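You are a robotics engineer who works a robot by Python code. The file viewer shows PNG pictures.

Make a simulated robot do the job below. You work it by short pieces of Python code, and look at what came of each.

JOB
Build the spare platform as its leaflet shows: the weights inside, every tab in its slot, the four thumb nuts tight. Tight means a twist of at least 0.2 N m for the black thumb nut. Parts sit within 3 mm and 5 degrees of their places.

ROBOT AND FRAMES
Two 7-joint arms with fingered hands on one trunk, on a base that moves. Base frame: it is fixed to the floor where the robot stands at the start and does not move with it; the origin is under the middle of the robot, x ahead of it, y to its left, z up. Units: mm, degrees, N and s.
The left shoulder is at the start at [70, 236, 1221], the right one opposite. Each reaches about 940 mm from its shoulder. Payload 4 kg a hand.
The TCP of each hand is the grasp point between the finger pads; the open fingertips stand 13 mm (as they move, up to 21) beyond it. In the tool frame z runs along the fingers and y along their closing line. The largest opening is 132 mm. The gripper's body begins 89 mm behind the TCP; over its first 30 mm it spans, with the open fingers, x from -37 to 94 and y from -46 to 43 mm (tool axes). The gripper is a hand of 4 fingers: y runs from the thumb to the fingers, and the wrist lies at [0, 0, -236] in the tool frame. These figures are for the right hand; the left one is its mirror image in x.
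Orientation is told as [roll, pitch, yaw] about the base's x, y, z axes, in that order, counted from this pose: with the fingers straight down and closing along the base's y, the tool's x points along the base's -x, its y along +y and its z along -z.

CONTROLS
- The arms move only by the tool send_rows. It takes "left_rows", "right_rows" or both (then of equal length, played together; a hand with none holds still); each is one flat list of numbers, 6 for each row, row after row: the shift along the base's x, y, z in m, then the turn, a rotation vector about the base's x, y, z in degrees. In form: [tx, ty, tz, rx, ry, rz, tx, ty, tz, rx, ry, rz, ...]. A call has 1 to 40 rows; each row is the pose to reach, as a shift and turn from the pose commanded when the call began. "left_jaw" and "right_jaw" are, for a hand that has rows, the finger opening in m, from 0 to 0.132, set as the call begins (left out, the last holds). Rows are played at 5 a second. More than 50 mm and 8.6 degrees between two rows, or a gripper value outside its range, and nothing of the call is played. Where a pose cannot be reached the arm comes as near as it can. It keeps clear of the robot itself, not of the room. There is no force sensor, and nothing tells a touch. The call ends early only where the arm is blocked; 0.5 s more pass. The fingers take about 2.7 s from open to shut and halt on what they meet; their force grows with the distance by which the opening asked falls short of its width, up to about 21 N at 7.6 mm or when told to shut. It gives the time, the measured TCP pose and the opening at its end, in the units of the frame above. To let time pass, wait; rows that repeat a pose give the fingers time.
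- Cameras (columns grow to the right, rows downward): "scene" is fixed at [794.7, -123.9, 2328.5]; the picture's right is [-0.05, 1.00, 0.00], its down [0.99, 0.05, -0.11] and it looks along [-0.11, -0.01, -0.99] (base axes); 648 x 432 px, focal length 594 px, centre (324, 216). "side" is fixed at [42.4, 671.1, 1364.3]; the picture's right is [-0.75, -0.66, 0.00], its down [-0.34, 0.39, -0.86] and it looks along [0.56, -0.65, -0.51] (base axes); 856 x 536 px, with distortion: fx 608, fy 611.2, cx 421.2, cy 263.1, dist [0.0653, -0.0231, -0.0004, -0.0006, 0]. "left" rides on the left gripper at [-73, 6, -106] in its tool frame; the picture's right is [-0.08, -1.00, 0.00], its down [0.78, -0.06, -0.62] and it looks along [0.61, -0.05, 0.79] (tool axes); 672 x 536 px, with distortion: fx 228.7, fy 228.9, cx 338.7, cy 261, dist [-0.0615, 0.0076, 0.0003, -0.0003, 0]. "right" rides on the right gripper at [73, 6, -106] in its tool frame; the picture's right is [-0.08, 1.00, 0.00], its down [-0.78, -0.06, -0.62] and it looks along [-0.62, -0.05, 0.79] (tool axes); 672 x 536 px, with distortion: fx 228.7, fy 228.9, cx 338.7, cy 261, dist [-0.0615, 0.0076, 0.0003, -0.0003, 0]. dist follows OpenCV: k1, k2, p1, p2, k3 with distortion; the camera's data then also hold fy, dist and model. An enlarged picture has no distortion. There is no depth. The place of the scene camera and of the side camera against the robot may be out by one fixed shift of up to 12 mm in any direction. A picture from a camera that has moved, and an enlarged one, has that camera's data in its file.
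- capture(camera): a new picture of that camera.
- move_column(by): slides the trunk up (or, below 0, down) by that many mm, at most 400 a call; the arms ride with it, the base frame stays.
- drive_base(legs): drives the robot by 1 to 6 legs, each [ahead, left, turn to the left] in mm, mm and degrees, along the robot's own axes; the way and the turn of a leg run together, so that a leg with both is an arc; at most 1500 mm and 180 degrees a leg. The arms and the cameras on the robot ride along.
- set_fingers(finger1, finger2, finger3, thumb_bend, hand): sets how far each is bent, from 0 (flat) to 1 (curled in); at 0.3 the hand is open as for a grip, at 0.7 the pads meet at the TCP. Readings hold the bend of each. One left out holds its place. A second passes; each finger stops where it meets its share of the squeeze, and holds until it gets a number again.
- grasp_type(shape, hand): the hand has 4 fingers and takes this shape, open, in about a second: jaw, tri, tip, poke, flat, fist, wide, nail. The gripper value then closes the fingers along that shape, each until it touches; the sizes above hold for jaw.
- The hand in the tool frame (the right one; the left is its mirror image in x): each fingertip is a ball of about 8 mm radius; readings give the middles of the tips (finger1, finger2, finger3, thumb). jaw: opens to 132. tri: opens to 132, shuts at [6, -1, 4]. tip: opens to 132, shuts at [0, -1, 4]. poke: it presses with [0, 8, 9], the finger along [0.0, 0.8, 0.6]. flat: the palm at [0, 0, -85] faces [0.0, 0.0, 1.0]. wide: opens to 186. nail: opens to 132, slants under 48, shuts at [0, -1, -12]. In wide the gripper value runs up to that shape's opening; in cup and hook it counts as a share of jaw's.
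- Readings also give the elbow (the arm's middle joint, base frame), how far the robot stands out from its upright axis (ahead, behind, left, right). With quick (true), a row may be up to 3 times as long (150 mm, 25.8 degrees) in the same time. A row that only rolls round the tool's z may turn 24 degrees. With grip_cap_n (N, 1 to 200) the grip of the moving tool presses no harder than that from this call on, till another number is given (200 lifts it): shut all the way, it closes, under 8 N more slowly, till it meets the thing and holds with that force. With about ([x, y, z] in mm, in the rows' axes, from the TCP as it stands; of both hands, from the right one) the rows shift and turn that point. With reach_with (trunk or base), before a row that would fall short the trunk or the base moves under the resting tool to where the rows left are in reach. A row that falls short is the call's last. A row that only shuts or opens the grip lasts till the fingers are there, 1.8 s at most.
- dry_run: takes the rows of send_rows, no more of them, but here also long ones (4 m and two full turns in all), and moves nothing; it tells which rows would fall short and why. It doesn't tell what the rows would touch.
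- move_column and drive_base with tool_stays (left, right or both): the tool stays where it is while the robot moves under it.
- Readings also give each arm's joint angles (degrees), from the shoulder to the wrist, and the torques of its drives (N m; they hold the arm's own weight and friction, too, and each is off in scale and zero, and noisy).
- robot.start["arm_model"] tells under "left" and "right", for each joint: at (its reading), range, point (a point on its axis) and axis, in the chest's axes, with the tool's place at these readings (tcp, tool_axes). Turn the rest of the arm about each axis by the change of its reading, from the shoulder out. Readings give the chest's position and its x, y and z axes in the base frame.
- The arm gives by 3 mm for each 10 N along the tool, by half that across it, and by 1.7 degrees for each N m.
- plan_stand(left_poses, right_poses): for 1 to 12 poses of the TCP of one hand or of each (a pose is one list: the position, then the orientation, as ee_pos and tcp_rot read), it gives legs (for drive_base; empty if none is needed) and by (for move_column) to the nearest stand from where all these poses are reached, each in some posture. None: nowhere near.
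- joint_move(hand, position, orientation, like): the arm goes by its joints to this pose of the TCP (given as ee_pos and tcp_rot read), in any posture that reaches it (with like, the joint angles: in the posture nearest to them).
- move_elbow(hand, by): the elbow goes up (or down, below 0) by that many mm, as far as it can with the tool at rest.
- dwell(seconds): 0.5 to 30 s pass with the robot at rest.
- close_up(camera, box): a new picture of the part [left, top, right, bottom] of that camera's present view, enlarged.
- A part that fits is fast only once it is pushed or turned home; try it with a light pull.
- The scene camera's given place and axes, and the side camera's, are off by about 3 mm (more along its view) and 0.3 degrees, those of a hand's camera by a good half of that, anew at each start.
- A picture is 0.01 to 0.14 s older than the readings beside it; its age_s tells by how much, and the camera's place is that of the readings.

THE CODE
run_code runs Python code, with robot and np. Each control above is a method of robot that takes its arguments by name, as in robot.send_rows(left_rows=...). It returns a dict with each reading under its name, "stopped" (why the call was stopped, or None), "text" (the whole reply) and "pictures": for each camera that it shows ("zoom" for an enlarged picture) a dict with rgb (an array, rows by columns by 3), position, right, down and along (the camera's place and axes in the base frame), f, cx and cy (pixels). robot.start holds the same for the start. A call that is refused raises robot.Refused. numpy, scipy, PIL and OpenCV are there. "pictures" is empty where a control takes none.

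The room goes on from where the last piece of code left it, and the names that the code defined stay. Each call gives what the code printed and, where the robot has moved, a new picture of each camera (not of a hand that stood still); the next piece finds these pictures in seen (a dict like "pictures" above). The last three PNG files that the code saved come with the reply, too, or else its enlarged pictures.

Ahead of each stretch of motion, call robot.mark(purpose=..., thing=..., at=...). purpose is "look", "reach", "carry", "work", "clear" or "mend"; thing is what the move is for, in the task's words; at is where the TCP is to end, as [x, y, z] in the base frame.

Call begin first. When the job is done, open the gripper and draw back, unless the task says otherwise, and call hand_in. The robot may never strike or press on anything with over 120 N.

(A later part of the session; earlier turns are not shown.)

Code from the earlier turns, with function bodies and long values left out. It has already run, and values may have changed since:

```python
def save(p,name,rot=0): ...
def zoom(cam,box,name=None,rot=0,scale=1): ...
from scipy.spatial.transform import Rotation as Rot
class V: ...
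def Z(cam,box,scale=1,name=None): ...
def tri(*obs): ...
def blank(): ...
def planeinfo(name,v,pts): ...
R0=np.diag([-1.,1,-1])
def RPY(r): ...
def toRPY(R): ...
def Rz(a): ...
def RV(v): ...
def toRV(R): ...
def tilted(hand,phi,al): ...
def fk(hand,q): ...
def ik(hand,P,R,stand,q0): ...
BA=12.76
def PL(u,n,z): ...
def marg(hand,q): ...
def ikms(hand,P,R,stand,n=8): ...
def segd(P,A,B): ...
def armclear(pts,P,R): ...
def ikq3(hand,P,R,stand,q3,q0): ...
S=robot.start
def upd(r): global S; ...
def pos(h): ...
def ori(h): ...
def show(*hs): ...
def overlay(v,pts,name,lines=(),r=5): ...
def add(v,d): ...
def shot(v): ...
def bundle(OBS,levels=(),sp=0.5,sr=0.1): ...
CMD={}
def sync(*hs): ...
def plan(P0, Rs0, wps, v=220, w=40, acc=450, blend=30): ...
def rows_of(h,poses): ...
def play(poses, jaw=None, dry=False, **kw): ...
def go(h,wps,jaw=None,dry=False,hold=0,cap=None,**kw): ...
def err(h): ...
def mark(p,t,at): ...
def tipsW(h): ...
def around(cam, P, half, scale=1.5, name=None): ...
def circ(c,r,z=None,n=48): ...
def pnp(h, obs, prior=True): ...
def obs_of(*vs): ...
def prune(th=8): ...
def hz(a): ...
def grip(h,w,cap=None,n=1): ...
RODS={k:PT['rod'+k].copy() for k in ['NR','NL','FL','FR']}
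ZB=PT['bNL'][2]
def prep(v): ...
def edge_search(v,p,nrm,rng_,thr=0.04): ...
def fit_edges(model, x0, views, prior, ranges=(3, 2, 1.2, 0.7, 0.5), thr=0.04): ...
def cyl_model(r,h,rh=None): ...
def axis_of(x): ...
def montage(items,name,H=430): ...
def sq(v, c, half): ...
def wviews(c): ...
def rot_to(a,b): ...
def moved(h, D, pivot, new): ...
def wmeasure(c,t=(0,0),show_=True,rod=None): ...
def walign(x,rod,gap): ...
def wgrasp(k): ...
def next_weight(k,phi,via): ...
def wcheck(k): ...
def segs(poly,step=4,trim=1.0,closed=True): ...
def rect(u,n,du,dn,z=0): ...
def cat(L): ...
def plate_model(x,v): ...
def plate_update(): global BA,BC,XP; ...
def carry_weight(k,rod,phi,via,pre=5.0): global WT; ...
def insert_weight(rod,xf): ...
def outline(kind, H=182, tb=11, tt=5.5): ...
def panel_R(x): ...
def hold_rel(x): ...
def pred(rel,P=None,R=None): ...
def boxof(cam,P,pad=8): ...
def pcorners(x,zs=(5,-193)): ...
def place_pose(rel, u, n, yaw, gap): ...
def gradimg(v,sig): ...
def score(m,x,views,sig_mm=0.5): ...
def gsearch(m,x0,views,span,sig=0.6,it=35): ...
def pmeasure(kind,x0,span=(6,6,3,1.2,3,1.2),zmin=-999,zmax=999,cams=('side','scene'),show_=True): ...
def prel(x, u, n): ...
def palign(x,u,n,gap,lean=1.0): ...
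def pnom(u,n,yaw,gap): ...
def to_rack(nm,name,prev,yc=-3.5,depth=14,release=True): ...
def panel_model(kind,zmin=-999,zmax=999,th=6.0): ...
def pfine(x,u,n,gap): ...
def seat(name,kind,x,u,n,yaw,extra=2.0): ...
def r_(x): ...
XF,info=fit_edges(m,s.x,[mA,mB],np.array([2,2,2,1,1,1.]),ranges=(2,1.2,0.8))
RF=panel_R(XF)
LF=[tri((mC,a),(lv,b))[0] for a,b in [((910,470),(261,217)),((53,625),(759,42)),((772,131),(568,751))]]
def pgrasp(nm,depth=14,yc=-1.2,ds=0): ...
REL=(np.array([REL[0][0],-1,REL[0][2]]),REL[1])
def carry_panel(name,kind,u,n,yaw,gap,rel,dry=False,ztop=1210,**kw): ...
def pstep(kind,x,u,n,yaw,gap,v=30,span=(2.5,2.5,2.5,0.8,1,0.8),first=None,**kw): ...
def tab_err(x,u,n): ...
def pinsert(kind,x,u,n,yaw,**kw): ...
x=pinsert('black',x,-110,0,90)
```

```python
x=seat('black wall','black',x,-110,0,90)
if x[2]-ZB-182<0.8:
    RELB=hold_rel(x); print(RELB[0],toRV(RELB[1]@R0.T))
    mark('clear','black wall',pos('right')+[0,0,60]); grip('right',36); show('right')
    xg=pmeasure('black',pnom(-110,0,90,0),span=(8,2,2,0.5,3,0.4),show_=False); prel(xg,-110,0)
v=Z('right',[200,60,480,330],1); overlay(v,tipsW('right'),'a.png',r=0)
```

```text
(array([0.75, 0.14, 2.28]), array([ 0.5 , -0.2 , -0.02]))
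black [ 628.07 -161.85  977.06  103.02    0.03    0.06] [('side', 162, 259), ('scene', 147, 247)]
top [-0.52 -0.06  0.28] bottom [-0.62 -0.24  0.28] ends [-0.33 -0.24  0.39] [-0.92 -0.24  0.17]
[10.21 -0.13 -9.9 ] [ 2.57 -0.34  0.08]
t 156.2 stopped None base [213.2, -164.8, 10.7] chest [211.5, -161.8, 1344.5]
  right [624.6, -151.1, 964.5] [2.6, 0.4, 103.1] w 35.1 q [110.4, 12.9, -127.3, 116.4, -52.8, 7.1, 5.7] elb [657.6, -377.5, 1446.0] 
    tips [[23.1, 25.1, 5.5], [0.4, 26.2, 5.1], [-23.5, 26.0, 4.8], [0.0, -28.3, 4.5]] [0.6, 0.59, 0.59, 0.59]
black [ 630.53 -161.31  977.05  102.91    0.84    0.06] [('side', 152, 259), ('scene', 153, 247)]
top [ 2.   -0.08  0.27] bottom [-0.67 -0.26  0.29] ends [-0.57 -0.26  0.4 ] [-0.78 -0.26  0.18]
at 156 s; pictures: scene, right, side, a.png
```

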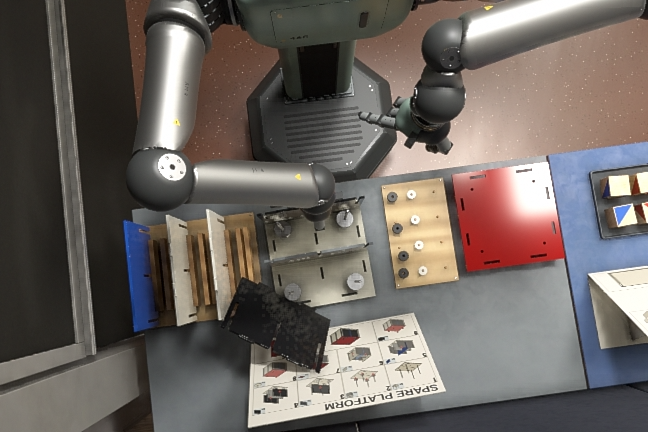

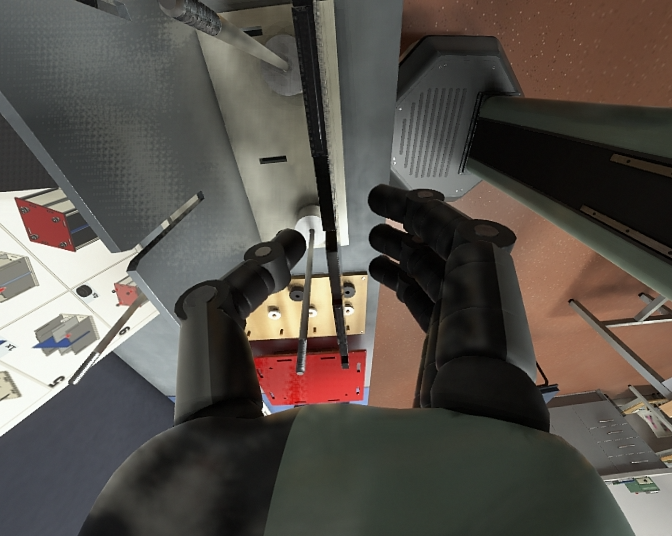

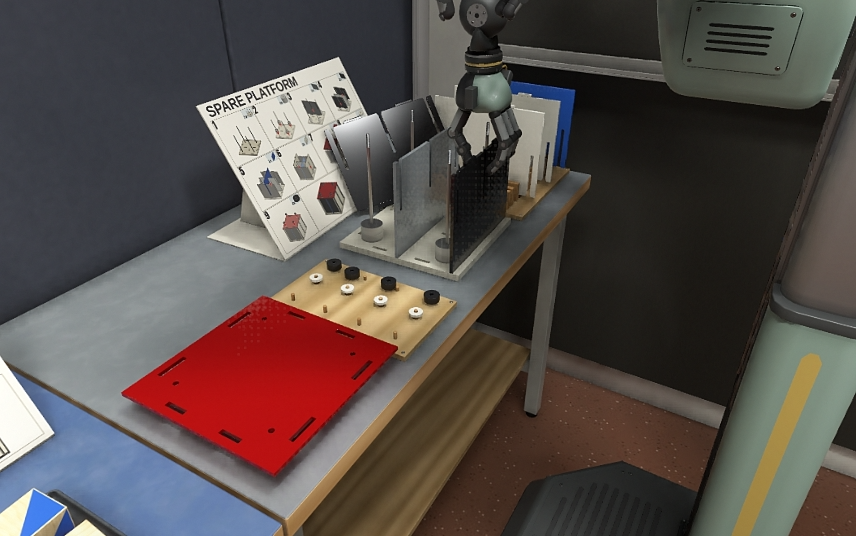

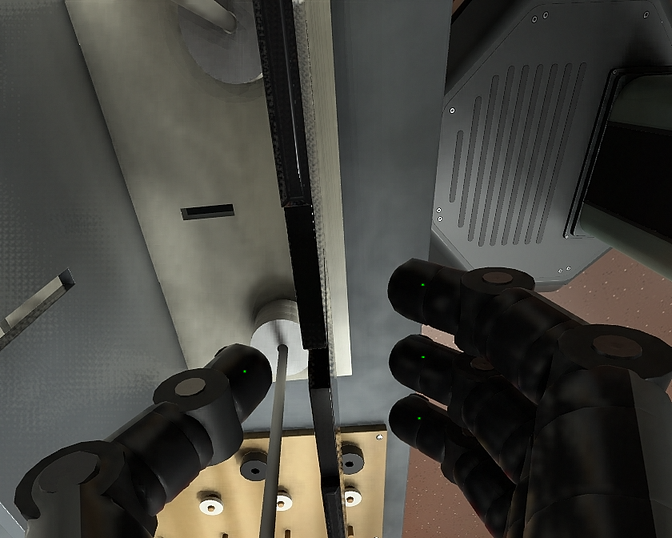

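```python
def fgrasp(delta,ds=-12,depth=15):
    R=RF@RV([-delta,0,0])@R0; c=XF[:3]+RF@np.array([ds,0,-depth]); return c-R@np.array([0,-1,4.5]),R
def edge_dist(X,Y): return (524-X)*0.982+(-13.5-Y)*0.187
q0=np.array(S['right_joint angles'])
for delta in (0,12,24,36):
    P,R=fgrasp(delta); W=P-R[:,2]*236; print('delta',delta,toRPY(R).round(0),'wrist',W.round(0))
    for st in [(213,-165,10.7,1345),(235,-165,35,1345),(225,-60,45,1345),(225,-60,45,1221),(235,-60,60,1221)]:
        q,e,pts=ik('right',P,R,st,q0); print('   ',st,round(edge_dist(*st[:2])),np.round(q),round(e,1))
    print('   ',robot.plan_stand(right_poses=[[float(a) for a in np.r_[P,toRPY(R)]]])['text'].replace('\n',' '))
v=Z('side',[400,220,620,536],1); Cc,d=v.ray((462,222)); 
print([v.onz((462,222),z) for z in (150,200,250,300)], [edge_dist(*v.onz((462,222),z)[:2]) for z in (150,200,250,300)])
```

```text
delta 0 [37. 10. 67.] wrist [1091. -266. 1140.]
    (213, -165, 10.7, 1345) 334 [  91.    7. -147.   32.  -57.   71.  -12.] 114.9
    (235, -165, 35, 1345) 312 [  90.   34. -147.   36.  -78.   69.  -34.] 52.6
    (225, -60, 45, 1345) 302 [  90.   56. -147.   37.  -84.   63.  -50.] 53.7
    (225, -60, 45, 1221) 302 [ 113.   66. -147.   54.  -84.   49.  -38.] 103.2
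    (235, -60, 60, 1221) 292 [  93.   78. -147.   36.  -84.   61.  -55.] 138.2
    legs: [[75.0, -75.0, 0.0], [0.0, 0.0, 60.0]] by: -100.0
delta 12 [25. 10. 67.] wrist [1053. -245. 1165.]
    (213, -165, 10.7, 1345) 334 [  91.    3. -147.   29.  -63.   62.  -18.] 83.8
    (235, -165, 35, 1345) 312 [  90.   30. -147.   32.  -80.   63.  -35.] 16.3
    (225, -60, 45, 1345) 302 [  90.   54. -147.   34.  -84.   57.  -50.] 10.9
    (225, -60, 45, 1221) 302 [ 117.   65. -147.   57.  -84.   39.  -36.] 73.5
    (235, -60, 60, 1221) 292 [  98.   77. -147.   35.  -84.   51.  -54.] 123.8
    legs: [[75.0, 0.0, 0.0], [0.0, 0.0, 30.0]] by: -100.0
delta 24 [13. 10. 67.] wrist [1010. -224. 1180.]
    (213, -165, 10.7, 1345) 334 [  90.   -0. -147.   26.  -66.   54.  -20.] 52.0
    (235, -165, 35, 1345) 312 [  98.   38. -137.   52.  -74.   39.  -20.] 0.0
    (225, -60, 45, 1345) 302 [ 101.   67. -132.   57.  -81.   26.  -34.] 0.0
    (225, -60, 45, 1221) 302 [ 123.   67. -147.   63.  -84.   28.  -32.] 51.9
    (235, -60, 60, 1221) 292 [ 105.   77. -147.   36.  -84.   38.  -52.] 120.0
    legs: [[75.0, 0.0, 0.0], [0.0, 0.0, 30.0]] by: 0.0
delta 36 [ 1. 10. 67.] wrist [ 965. -203. 1186.]
    (213, -165, 10.7, 1345) 334 [  89.   -4. -147.   24.  -68.   46.  -21.] 20.9
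    (235, -165, 35, 1345) 312 [ 100.   46. -129.   69.  -73.   17.  -10.] 0.0
    (225, -60, 45, 1345) 302 [  98.   77. -118.   75.  -81.    3.  -24.] 0.0
    (225, -60, 45, 1221) 302 [ 130.   70. -147.   74.  -84.   14.  -24.] 43.7
    (235, -60, 60, 1221) 292 [  5. 127. -52.  96. -54.  31. -12.] 0.0
    legs: [[75.0, 0.0, 0.0], [0.0, 0.0, 15.0]] by: 0.0
[array([ 772.04, -672.18,  150.  ]), array([ 741.96, -616.5 ,  200.  ]), array([ 711.88, -560.82,  250.  ]), array([ 681.8 , -505.14,  300.  ])] [np.float64(-120.40091035486991), np.float64(-101.2755714854465), np.float64(-82.15023261602322), np.float64(-63.0248937465998)]
at 156 s; pictures: scene, side, 390_zoom.png
```

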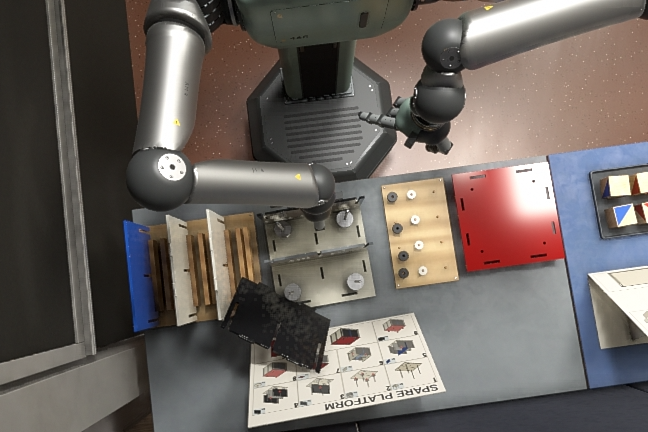

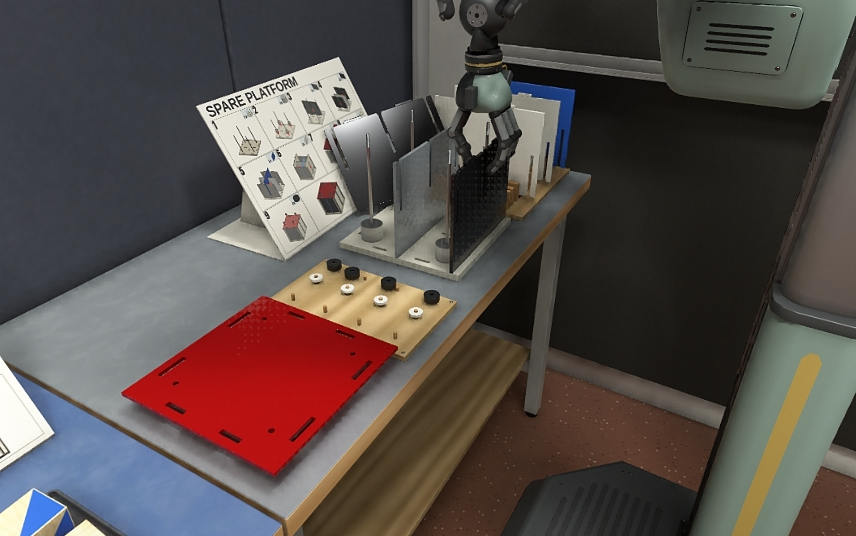

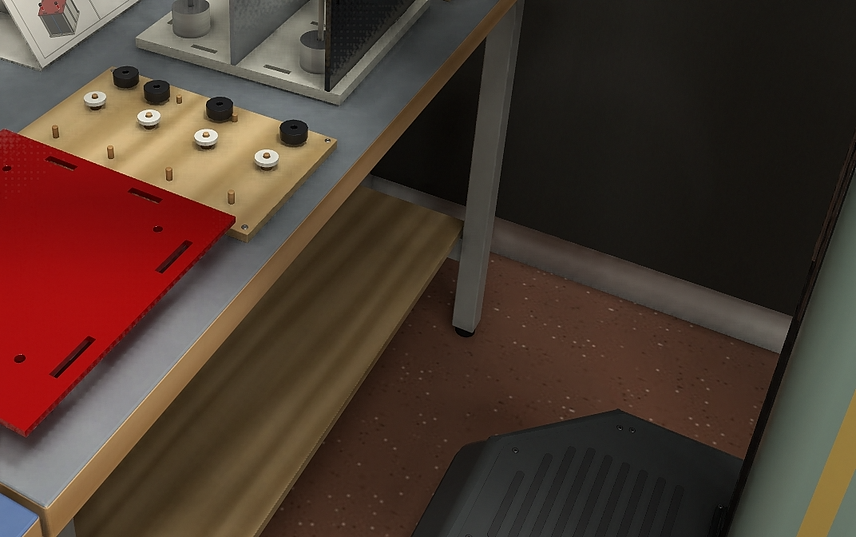

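```python
def leg_to(X,Y,th):
    x,y,h=S['robot x, y, heading']; d=th-h; v=Rz(-(h+d/2))@np.array([X-x,Y-y,0]); k=1 if abs(d)<0.01 else (np.radians(d)/2)/np.sin(np.radians(d)/2)
    return [float(v[0]*k),float(v[1]*k),float(d)]
NEW=(280,-150,38,1345)
GF,RGF=fgrasp(12)
q0=np.array(S['right_joint angles'])
for nm,P,R in [('grasp',GF,RGF),('pre',GF+RF[:,2]*45,RGF),('far',PL(110,-12,1020),RPY([2.6,0,103])),('blue',[811,-557,975],RPY([0,0,11])),('blueup',[811,-557,1210],RPY([0,0,11])),('cream2up',[793,-462,1210],RPY([0,0,11])),('Lup',PL(0,110,1210),RPY([0,0,13])),('Rup',PL(0,-110,1210),RPY([0,0,13])),('R',PL(0,-110,975),RPY([0,0,13]))]:
    q,e,pts=ik('right',P,R,NEW,q0); print(nm,np.round(q),round(e,1),np.round(pts[3]))
def leafd(Q):
    a=LF[1]-LF[0]; b=LF[2]-LF[0]; s_=np.clip((Q-LF[0])@a/(a@a),0,1); t_=np.clip((Q-LF[0])@b/(b@b),0,1); return np.linalg.norm(Q-(LF[0]+s_*a+t_*b))
for nm,c,r in [('tip',[0,-28,4],9),('dip',[0,-38,-16],13),('pip',[0,-55,-45],16),('palm',[-25,-30,-105],22),('block',[-54,0,-120],15),('f3',[-23,26,5],9)]:
    print(nm,round(leafd(GF+RGF@c)-r),round(leafd(GF+RF[:,2]*45+RGF@c)-r))
sync('right'); P,R=CMD['right']; T=np.array([835,-200,1065.]); mark('mend','black wall',GF)
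go('right',[(P+[0,0,85],R,110),(T,RPY([3,3,85]))],blend=25); show('right')
xg=pmeasure('black',pnom(-110,0,90,0),span=(6,2,2,0.5,2,0.4),show_=False); prel(xg,-110,0)
print(leg_to(*NEW[:3])); blank()
```

```text
grasp [  99.   46. -142.   57.  -74.   50.  -23.] 0.0 [ 824. -323. 1363.]
pre [  98.   40. -147.   43.  -84.   59.  -37.] 1.5 [ 825. -286. 1358.]
far [ 114.   57. -125.  112.  -72.    9.  -13.] 0.0 [ 805. -388. 1417.]
blue [ 29. 123. -78. 111. -40.  13.  24.] 0.0 [ 609. -583. 1490.]
blueup [ 161.   49. -147.  144.  -84.   32.   95.] 321.9 [ 711. -430. 1566.]
cream2up [ 167.   52. -147.  144.  -84.   34.   94.] 231.2 [ 699. -454. 1561.]
Lup [ 142.   36. -120.  125.  -70.   36.  109.] 0.0 [ 742. -321. 1570.]
Rup [ 170.   61. -147.  137.  -84.   34.   84.] 30.6 [ 704. -492. 1521.]
R [  90.   84. -103.  135.  -81.   -9.   76.] 0.0 [ 742. -521. 1339.]
tip 55 50
dip 44 40
pip 30 25
palm 33 29
block 48 46
f3 84 80
t 158.9 stopped None base [213.2, -164.8, 10.7] chest [213.0, -162.7, 1345.7]
  right [835.6, -201.0, 1067.3] [3.0, 3.0, 85.3] w 35.8 q [113.9, 14.3, -128.7, 77.0, -67.1, 31.7, -15.0] elb [647.2, -383.9, 1467.2] 
    tips [[23.5, 25.9, 4.2], [0.4, 26.2, 5.1], [-23.5, 26.0, 4.8], [0.0, -28.3, 4.5]] [0.59, 0.59, 0.59, 0.59]
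black [ 628.12 -161.88  977.    102.92    0.07    0.04] [('side', 181, 259), ('scene', 191, 247)]
top [-0.48 -0.11  0.22] bottom [-0.7  -0.25  0.22] ends [-0.6  -0.25  0.3 ] [-0.81 -0.25  0.14]
[67.59753583746757, -14.192705146669814, 27.3]
at 159 s; pictures: scene, right, side, z.png
```

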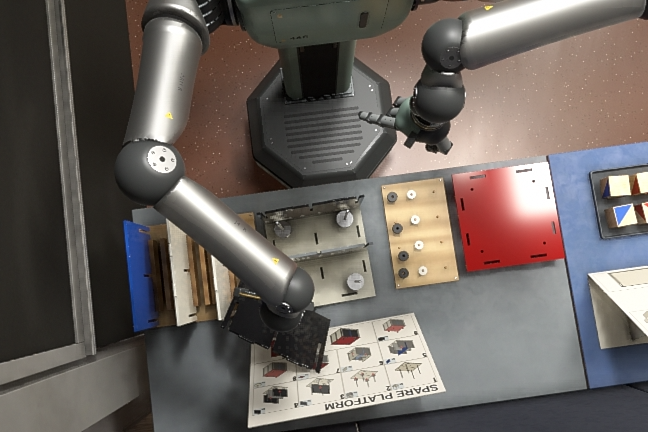

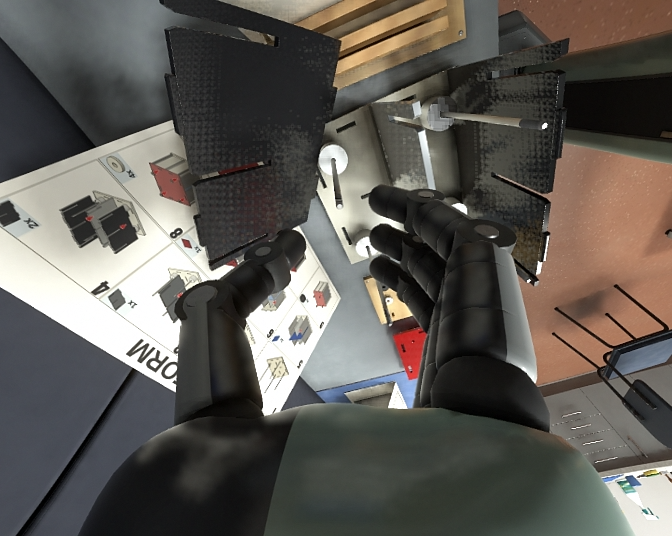

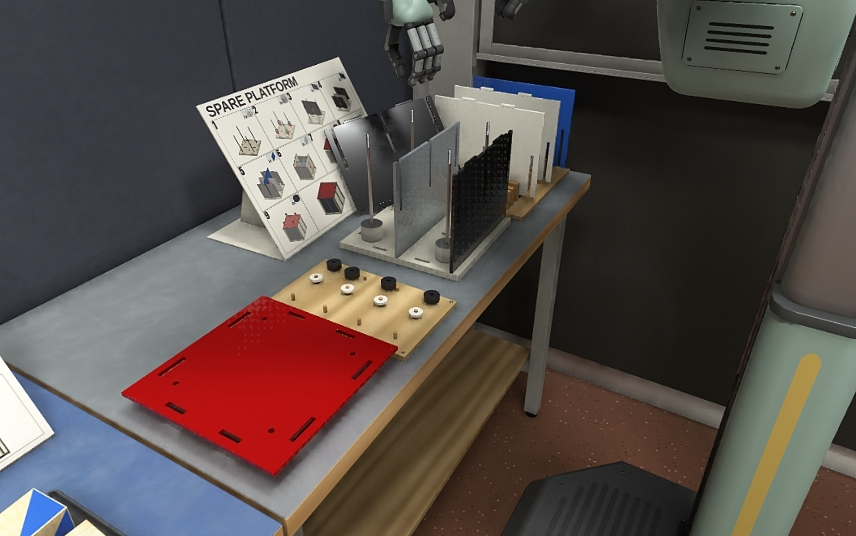

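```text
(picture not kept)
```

```python
upd(robot.drive_base(legs=[leg_to(283,-150,36)],tool_stays='right')); show('left','right')
sync('left','right'); GF,RGF=fgrasp(15); pre=GF-RGF[:,2]*38
wps=[(pre+[-12,0,22],RGF),(pre,RGF,60)]
txt=robot.dry_run(right_rows=rows_of('right',plan(*CMD['right'],wps+[(GF,RGF)])))['text']; print(txt)
if txt.startswith('every'):
    go('right',wps,v=120,w=25,blend=15,hold=1); show('right')
m=panel_model('black'); v=Z('right',[170,60,510,330],1.3); overlay(v,np.vstack([m(XF,v)[0],tipsW('right')]),'a.png',r=0)
```

```text
t 163.2 stopped None base [277.9, -155.1, 36.0] chest [282.2, -149.8, 1345.2]
  left [475.8, 157.3, 1239.2] [0.0, 0.1, 175.4] w 53.8 q [144.8, 36.9, -105.5, 136.0, -70.1, 42.9, 60.3] elb [233.1, 336.5, 1583.5] 
    tips [[-22.8, 34.9, 4.5], [0.3, 35.7, 5.5], [23.8, 99.6, -9.6], [-0.4, -36.0, 3.3]] [0.54, 0.54, 0.03, 0.54]
  right [833.4, -201.3, 1065.7] [3.5, 2.9, 85.5] w 35.8 q [131.6, 62.5, -136.2, 119.1, -77.1, 15.0, 0.7] elb [771.4, -456.5, 1447.8] 
    tips [[23.5, 25.9, 4.2], [0.4, 26.2, 5.1], [-23.5, 26.0, 4.8], [0.0, -28.3, 4.5]] [0.59, 0.59, 0.59, 0.59]
every row is in reach
right fingertips at the last pose, as now bent (base frame): [[915.0, -250.0, 963.0], [924.0, -229.0, 958.0], [933.0, -208.0, 954.0], [969.0, -252.0, 940.0]]
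t 166.3 stopped None base [277.9, -155.1, 36.0] chest [283.2, -149.0, 1344.6]
  right [963.8, -241.2, 989.0] [21.5, 10.0, 66.9] w 35.8 q [104.8, 43.1, -144.0, 58.2, -76.2, 48.8, -22.8] elb [817.8, -327.3, 1389.0] 
    tips [[23.5, 25.9, 4.2], [0.4, 26.2, 5.1], [-23.5, 26.0, 4.8], [0.0, -28.3, 4.5]] [0.59, 0.59, 0.59, 0.59]
at 166 s; pictures: scene, right, left, side, a.png
```

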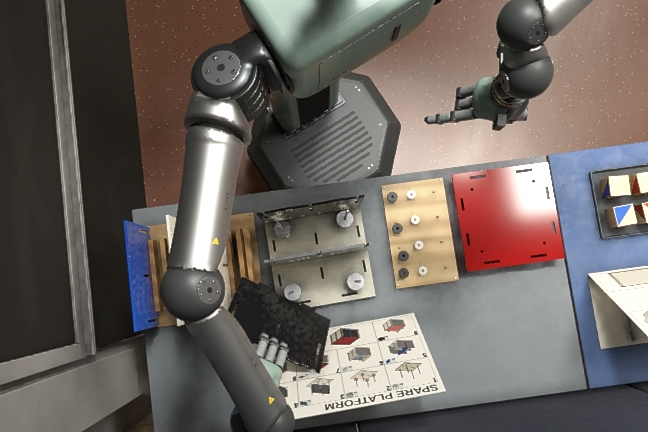

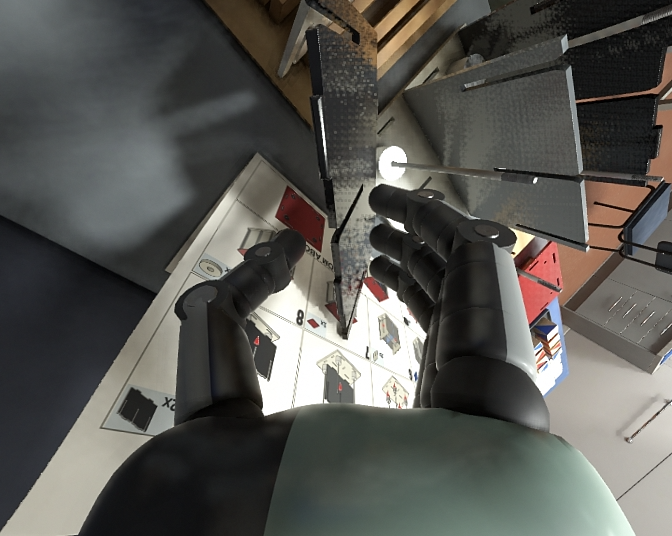

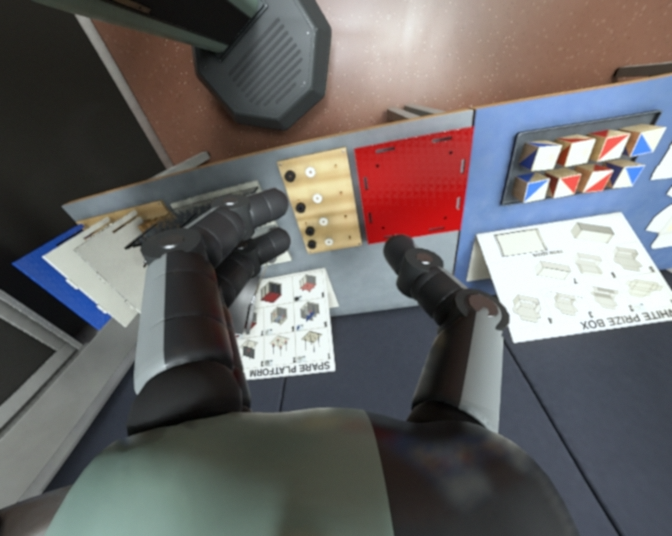

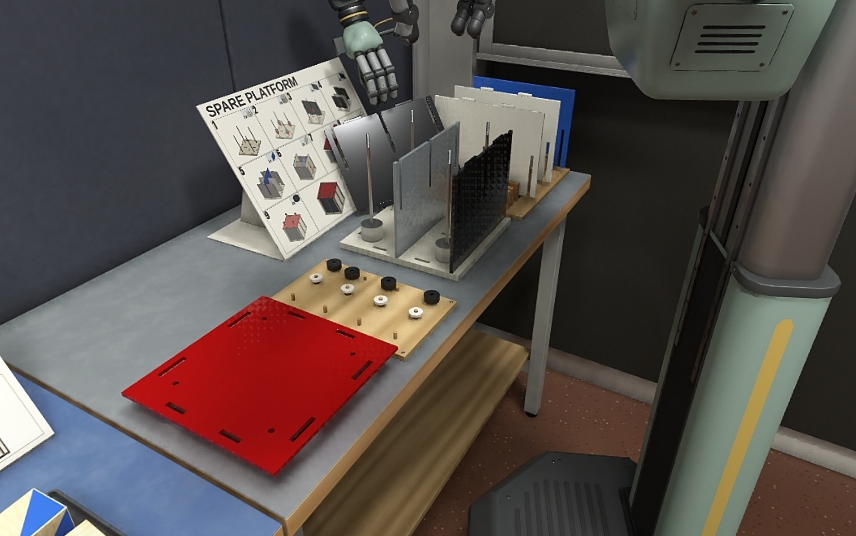

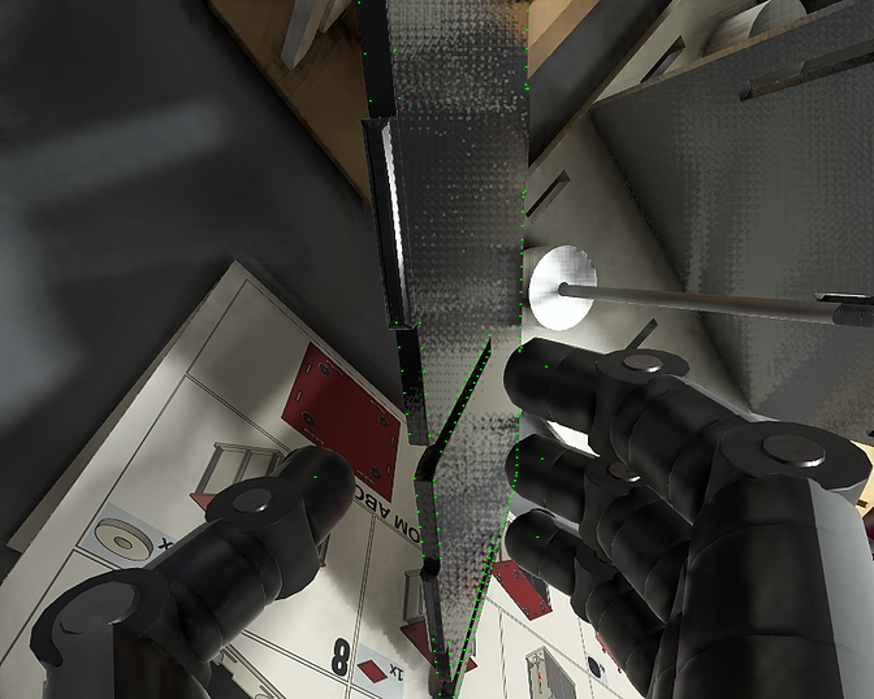

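```python
GF,RGF=fgrasp(15,depth=17.5); sync('right'); go('right',[(GF,RGF,45)],acc=200); print(err('right'))
grip('right',0,cap=200,n=4); show('right')
x=pmeasure('black',XF,span=(4,4,4,2,3,2))
v=Z('right',[200,60,480,330],1); overlay(v,tipsW('right'),'b.png',r=0)
```

```text
(array([-0.01,  0.29, -1.64]), array([ 0.16, -0.05, -0.26]))
t 170.5 stopped None base [277.9, -155.1, 36.0] chest [283.4, -148.9, 1344.6]
  right [944.2, -240.1, 949.4] [21.9, 10.3, 66.7] w 2.5 q [101.1, 46.1, -139.8, 62.7, -72.6, 43.8, -17.8] elb [817.6, -341.1, 1371.6] 
    tips [[22.9, 6.9, 4.9], [0.6, 6.8, 4.4], [-23.2, 7.0, 5.4], [0.0, -11.8, 3.0]] [0.7, 0.7, 0.7, 0.68]
black [ 959.91 -232.82  959.17   58.86   35.95   12.64] [('side', 122, 259), ('scene', 139, 277)]
at 171 s; pictures: scene, right, side, a.png, b.png
```

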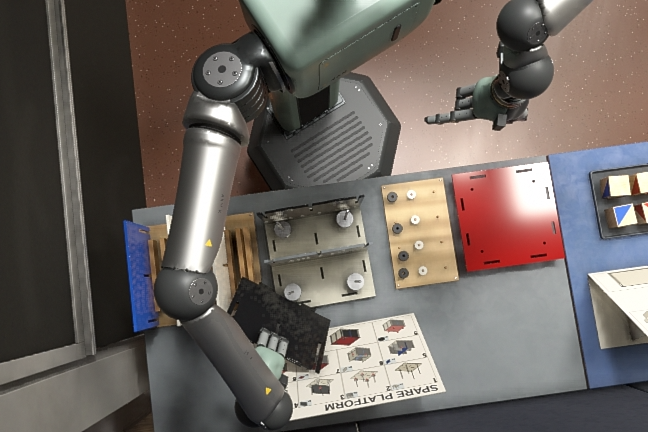

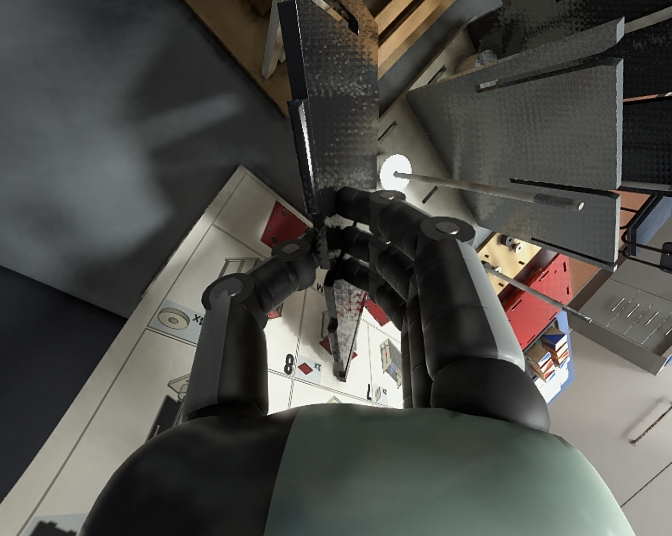

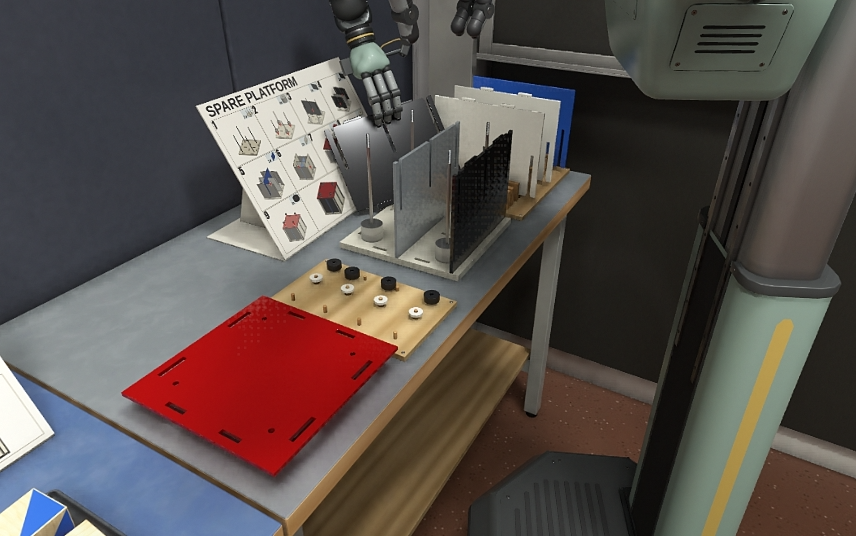

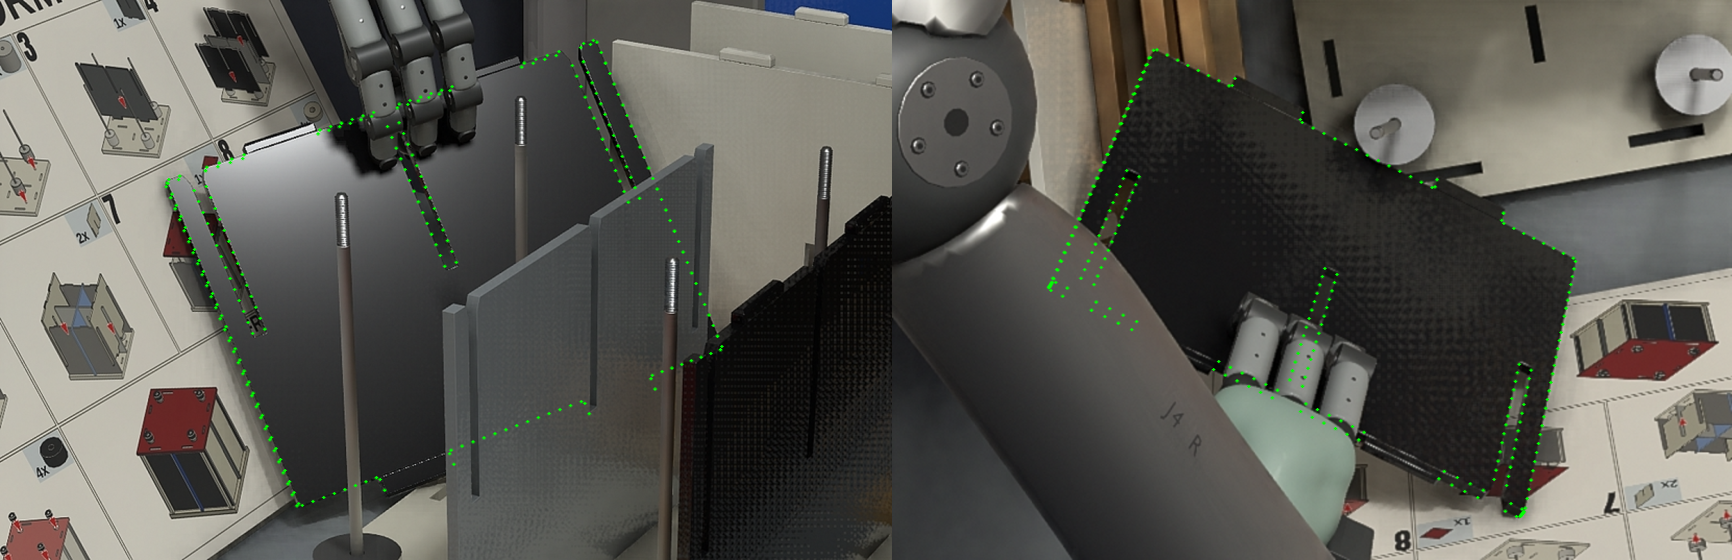

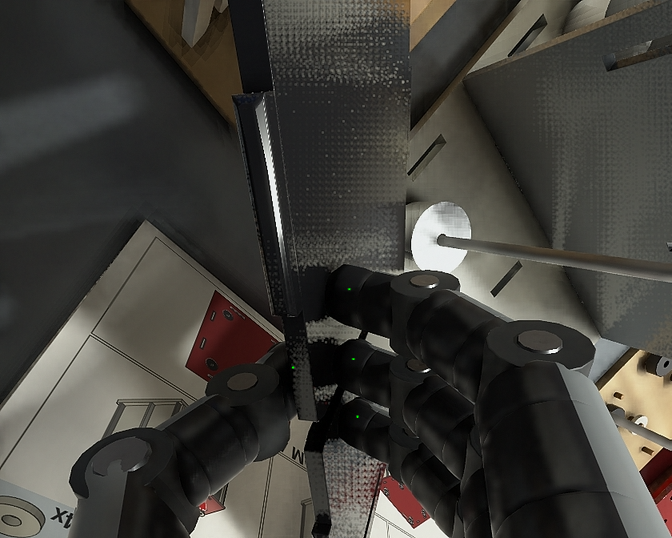

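```python
sync('right'); P,R=CMD['right']; RF=panel_R(x); XF=x.copy(); sax=RF[:,0]; piv=XF[:3]+RF@np.array([0,0,-188.]); c0_=P+R@np.array([0,-1,4.5])
wps=[]
for k in np.linspace(0.2,1,5):
    c=piv+RV(-28*k*sax)@(c0_-piv)+[0,0,3*k]; Rk=RV(-10.5*k*sax)@R; wps.append((c-Rk@np.array([0,-1,4.5]),Rk))
mark('mend','black wall',wps[-1][0])
go('right',wps,v=45,acc=120,blend=8,hold=1); show('right'); print(err('right'))
D=RV(-28*sax); xp=np.r_[piv+D@(XF[:3]-piv)+[0,0,3],Rot.from_matrix(D@RF).as_euler('ZXY',degrees=True)]; print(xp)
x=pmeasure('black',xp,span=(6,6,6,3,5,4))
```

```text
t 173.2 stopped None base [277.9, -155.1, 36.0] chest [281.7, -148.5, 1346.0]
  right [878.4, -204.3, 984.1] [11.3, 10.6, 66.2] w 2.2 q [111.8, 54.9, -133.4, 95.1, -73.1, 22.5, 5.8] elb [806.6, -395.6, 1406.9] 
    tips [[21.8, 9.1, 5.4], [0.2, 7.5, 4.7], [-22.3, 6.4, 5.8], [-0.4, -9.5, 1.9]] [0.7, 0.7, 0.7, 0.69]
(array([1.28, 0.4 , 0.95]), array([-0.26,  0.01, -0.46]))
[ 885.48 -193.47  996.6    64.82    8.49   10.32]
black [ 885.04 -192.66  997.31   63.96    4.22   10.78] [('side', 144, 259), ('scene', 165, 277)]
at 173 s; pictures: scene, right, side, a.png
```

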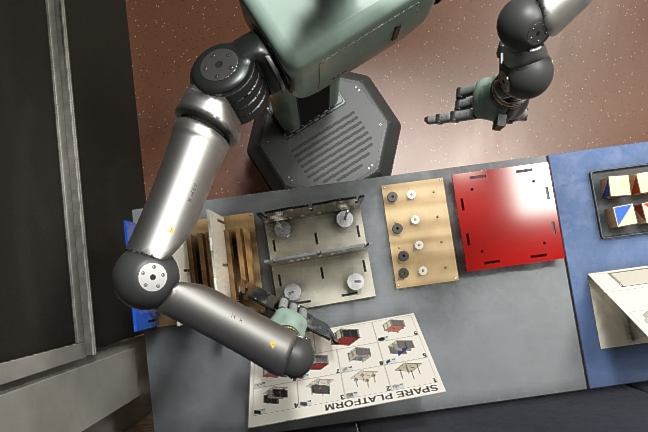

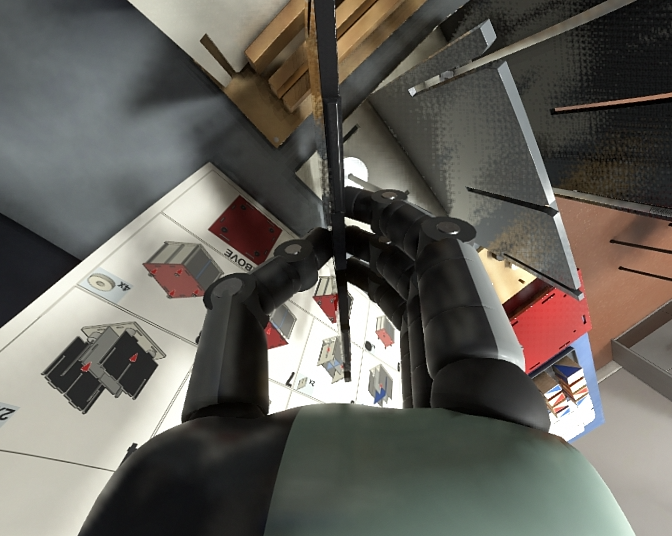

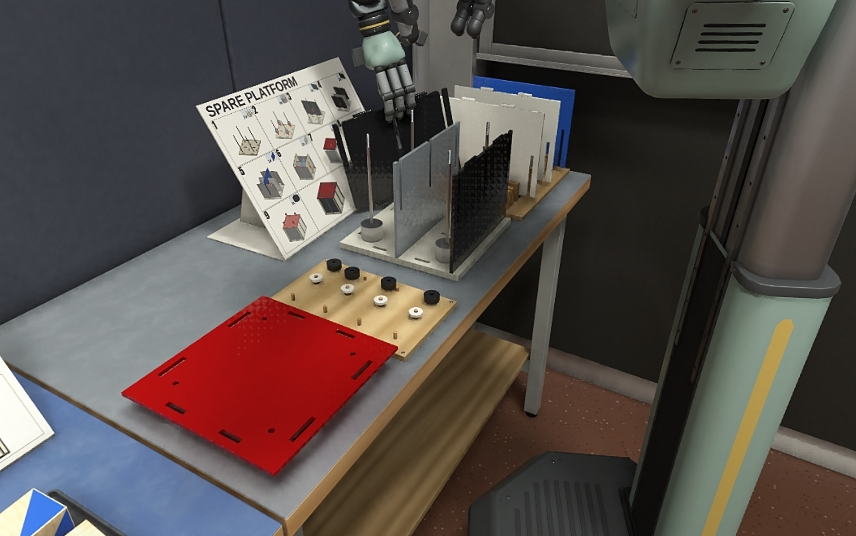

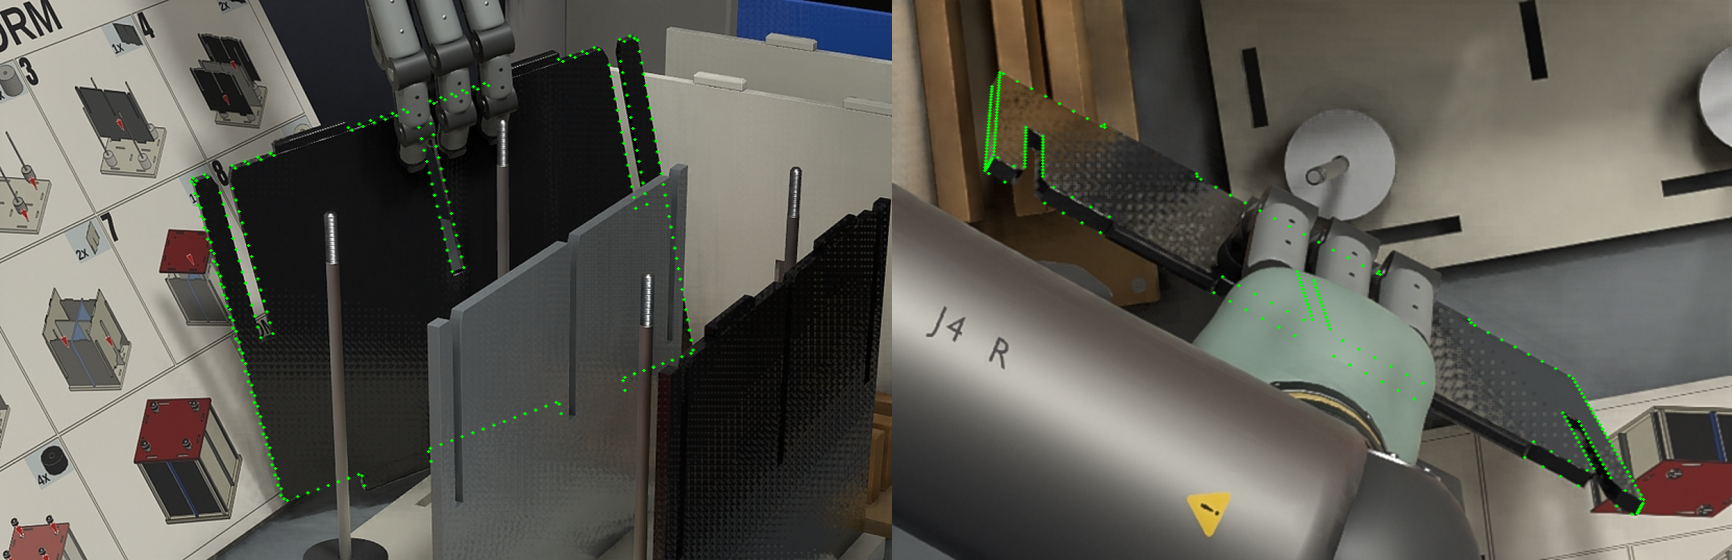

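```python
sync('right'); REL=hold_rel(x); print(REL[0],toRV(REL[1]@R0.T))
def tool_for(xp,rel): Rt=panel_R(xp)@rel[1].T; return xp[:3]-Rt@rel[0],Rt
xs=[x+[-2,1,24,0,-1,-2],np.array([876,-172,1042,74,1,2]),np.r_[PL(114,0,ZB+182+60),BA+90,0,0]]
wps=[tool_for(a,REL) for a in xs]
pl=plan(*CMD['right'],wps,v=60,w=18,acc=150,blend=12)
for P,R in pl:
    xp=pred(REL,P,R); Rp=panel_R(xp); c=[xp[:3]+Rp@np.array([s_,0,z_]) for s_,z_ in[(-125,-182),(-80,-193),(80,-193),(125,-182),(125,0)]]
    dr=[round(min(abs((Rp.T@(RODS[k]-[0,0,dz]-xp[:3]))[1]) for dz in(0,80,160))) for k in('FR','FL')]
    print(xp.round(0),'rods',dr,'z',[round(a[2]) for a in c[:4]],'leaf',round(leafd(c[3])),round(leafd(c[4])))
s2=Z('scene',[236,300,460,432],1.5); print([s2.onz(p,z) for p,z in [((910,470),1044.5),((53,625),1045.6),((772,131),785.6)]]); s2.save('a.png')
```

```text
[-10.67   1.67 -15.41] [ 6.74 -0.04  1.42]
[ 885. -193. 1000.   64.    4.   11.] rods [34, 135] z [844, 825, 796, 799] leaf 12 75
[ 884. -192. 1009.   64.    4.   10.] rods [34, 134] z [851, 832, 805, 808] leaf 15 81
[ 883. -191. 1019.   65.    3.    9.] rods [33, 132] z [858, 841, 817, 821] leaf 20 88
[ 881. -186. 1027.   67.    3.    7.] rods [32, 127] z [861, 845, 826, 831] leaf 24 97
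[ 879. -181. 1033.   69.    2.    5.] rods [32, 120] z [862, 848, 833, 841] leaf 28 107
[ 877. -175. 1038.   72.    1.    3.] rods [32, 113] z [864, 850, 841, 850] leaf 33 117
[ 874. -169. 1041.   75.    1.    2.] rods [31, 104] z [864, 851, 845, 855] leaf 39 125
[ 871. -162. 1041.   79.    1.    2.] rods [29, 94] z [863, 851, 846, 856] leaf 46 133
[ 868. -154. 1041.   82.    1.    1.] rods [27, 84] z [862, 850, 846, 856] leaf 52 140
[ 864. -147. 1040.   86.    1.    1.] rods [27, 74] z [860, 849, 845, 855] leaf 59 148
[ 861. -140. 1039.   89.    1.    1.] rods [26, 64] z [859, 848, 845, 855] leaf 66 156
[ 857. -133. 1039.   93.    0.    1.] rods [27, 55] z [858, 847, 845, 855] leaf 74 164
[ 854. -126. 1038.   96.    0.    0.] rods [29, 48] z [857, 846, 844, 855] leaf 81 172
[ 850. -119. 1037.  100.    0.    0.] rods [31, 40] z [856, 845, 844, 855] leaf 88 179
[ 848. -113. 1037.  102.    0.    0.] rods [33, 36] z [855, 844, 844, 855] leaf 94 185
[ 847. -112. 1037.  103.    0.    0.] rods [34, 34] z [855, 844, 844, 855] leaf 96 187
[array([1013.94,  146.86, 1044.5 ]), array([1109.53, -262.22, 1045.6 ]), array([867.49, 113.01, 785.6 ])]
at 173 s; pictures: a.png
```

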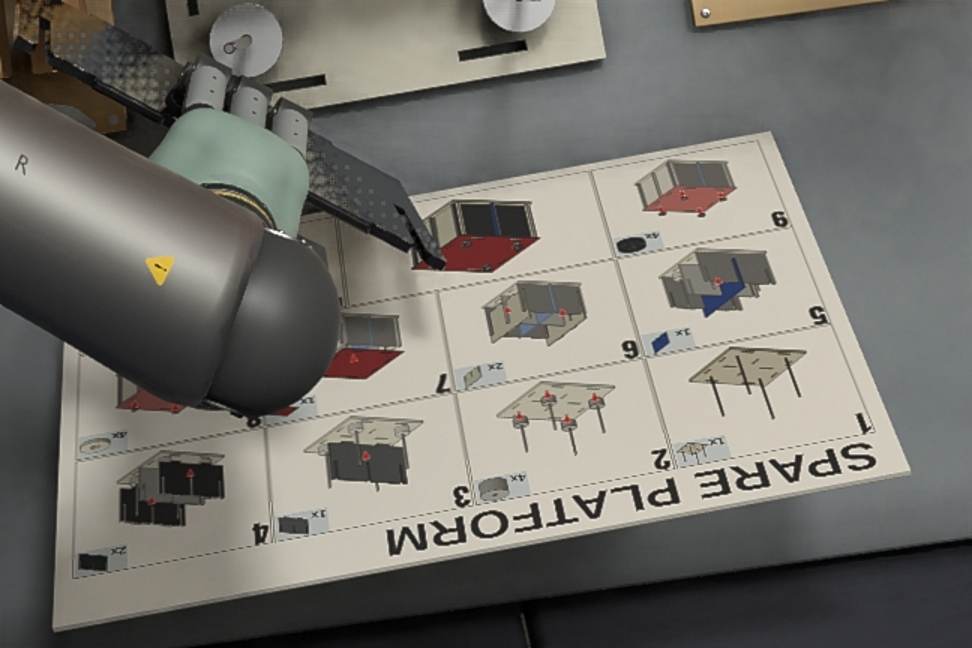

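```python
mark('mend','black wall',pl[-1][0]); play({'right':pl+[pl[-1]]}); show('right'); print(pred(REL))
plate_update(); x=pmeasure('black',pred(REL),span=(5,5,3,2,4,2)); prel(x,110,0)
```

```text
t 176.9 stopped None base [277.9, -155.1, 36.0] chest [282.1, -148.8, 1342.4]
  right [849.1, -122.3, 1023.4] [6.8, 0.0, 104.7] w 2.4 q [118.0, 49.8, -131.2, 107.3, -68.4, 17.7, -15.8] elb [800.0, -372.6, 1439.5] 
    tips [[22.4, 7.8, 4.4], [0.2, 7.5, 4.7], [-22.5, 8.1, 5.8], [-0.3, -9.6, 3.3]] [0.7, 0.7, 0.7, 0.69]
[ 846.55 -111.93 1038.9   103.28    0.06    0.04]
plate [ 735.75 -137.34   12.95] [0.2  0.03 0.07] [('scene', 97, 316)]
black [ 847.19 -111.85 1036.74  104.01    1.47    1.49] [('side', 172, 259), ('scene', 31, 66)]
top [ 4.32 -0.13 59.96] bottom [-0.25 -4.96 60.08] ends [ 1.86 -4.9  62.95] [-2.36 -5.01 57.21]
at 177 s; pictures: scene, right, side, a.png
```

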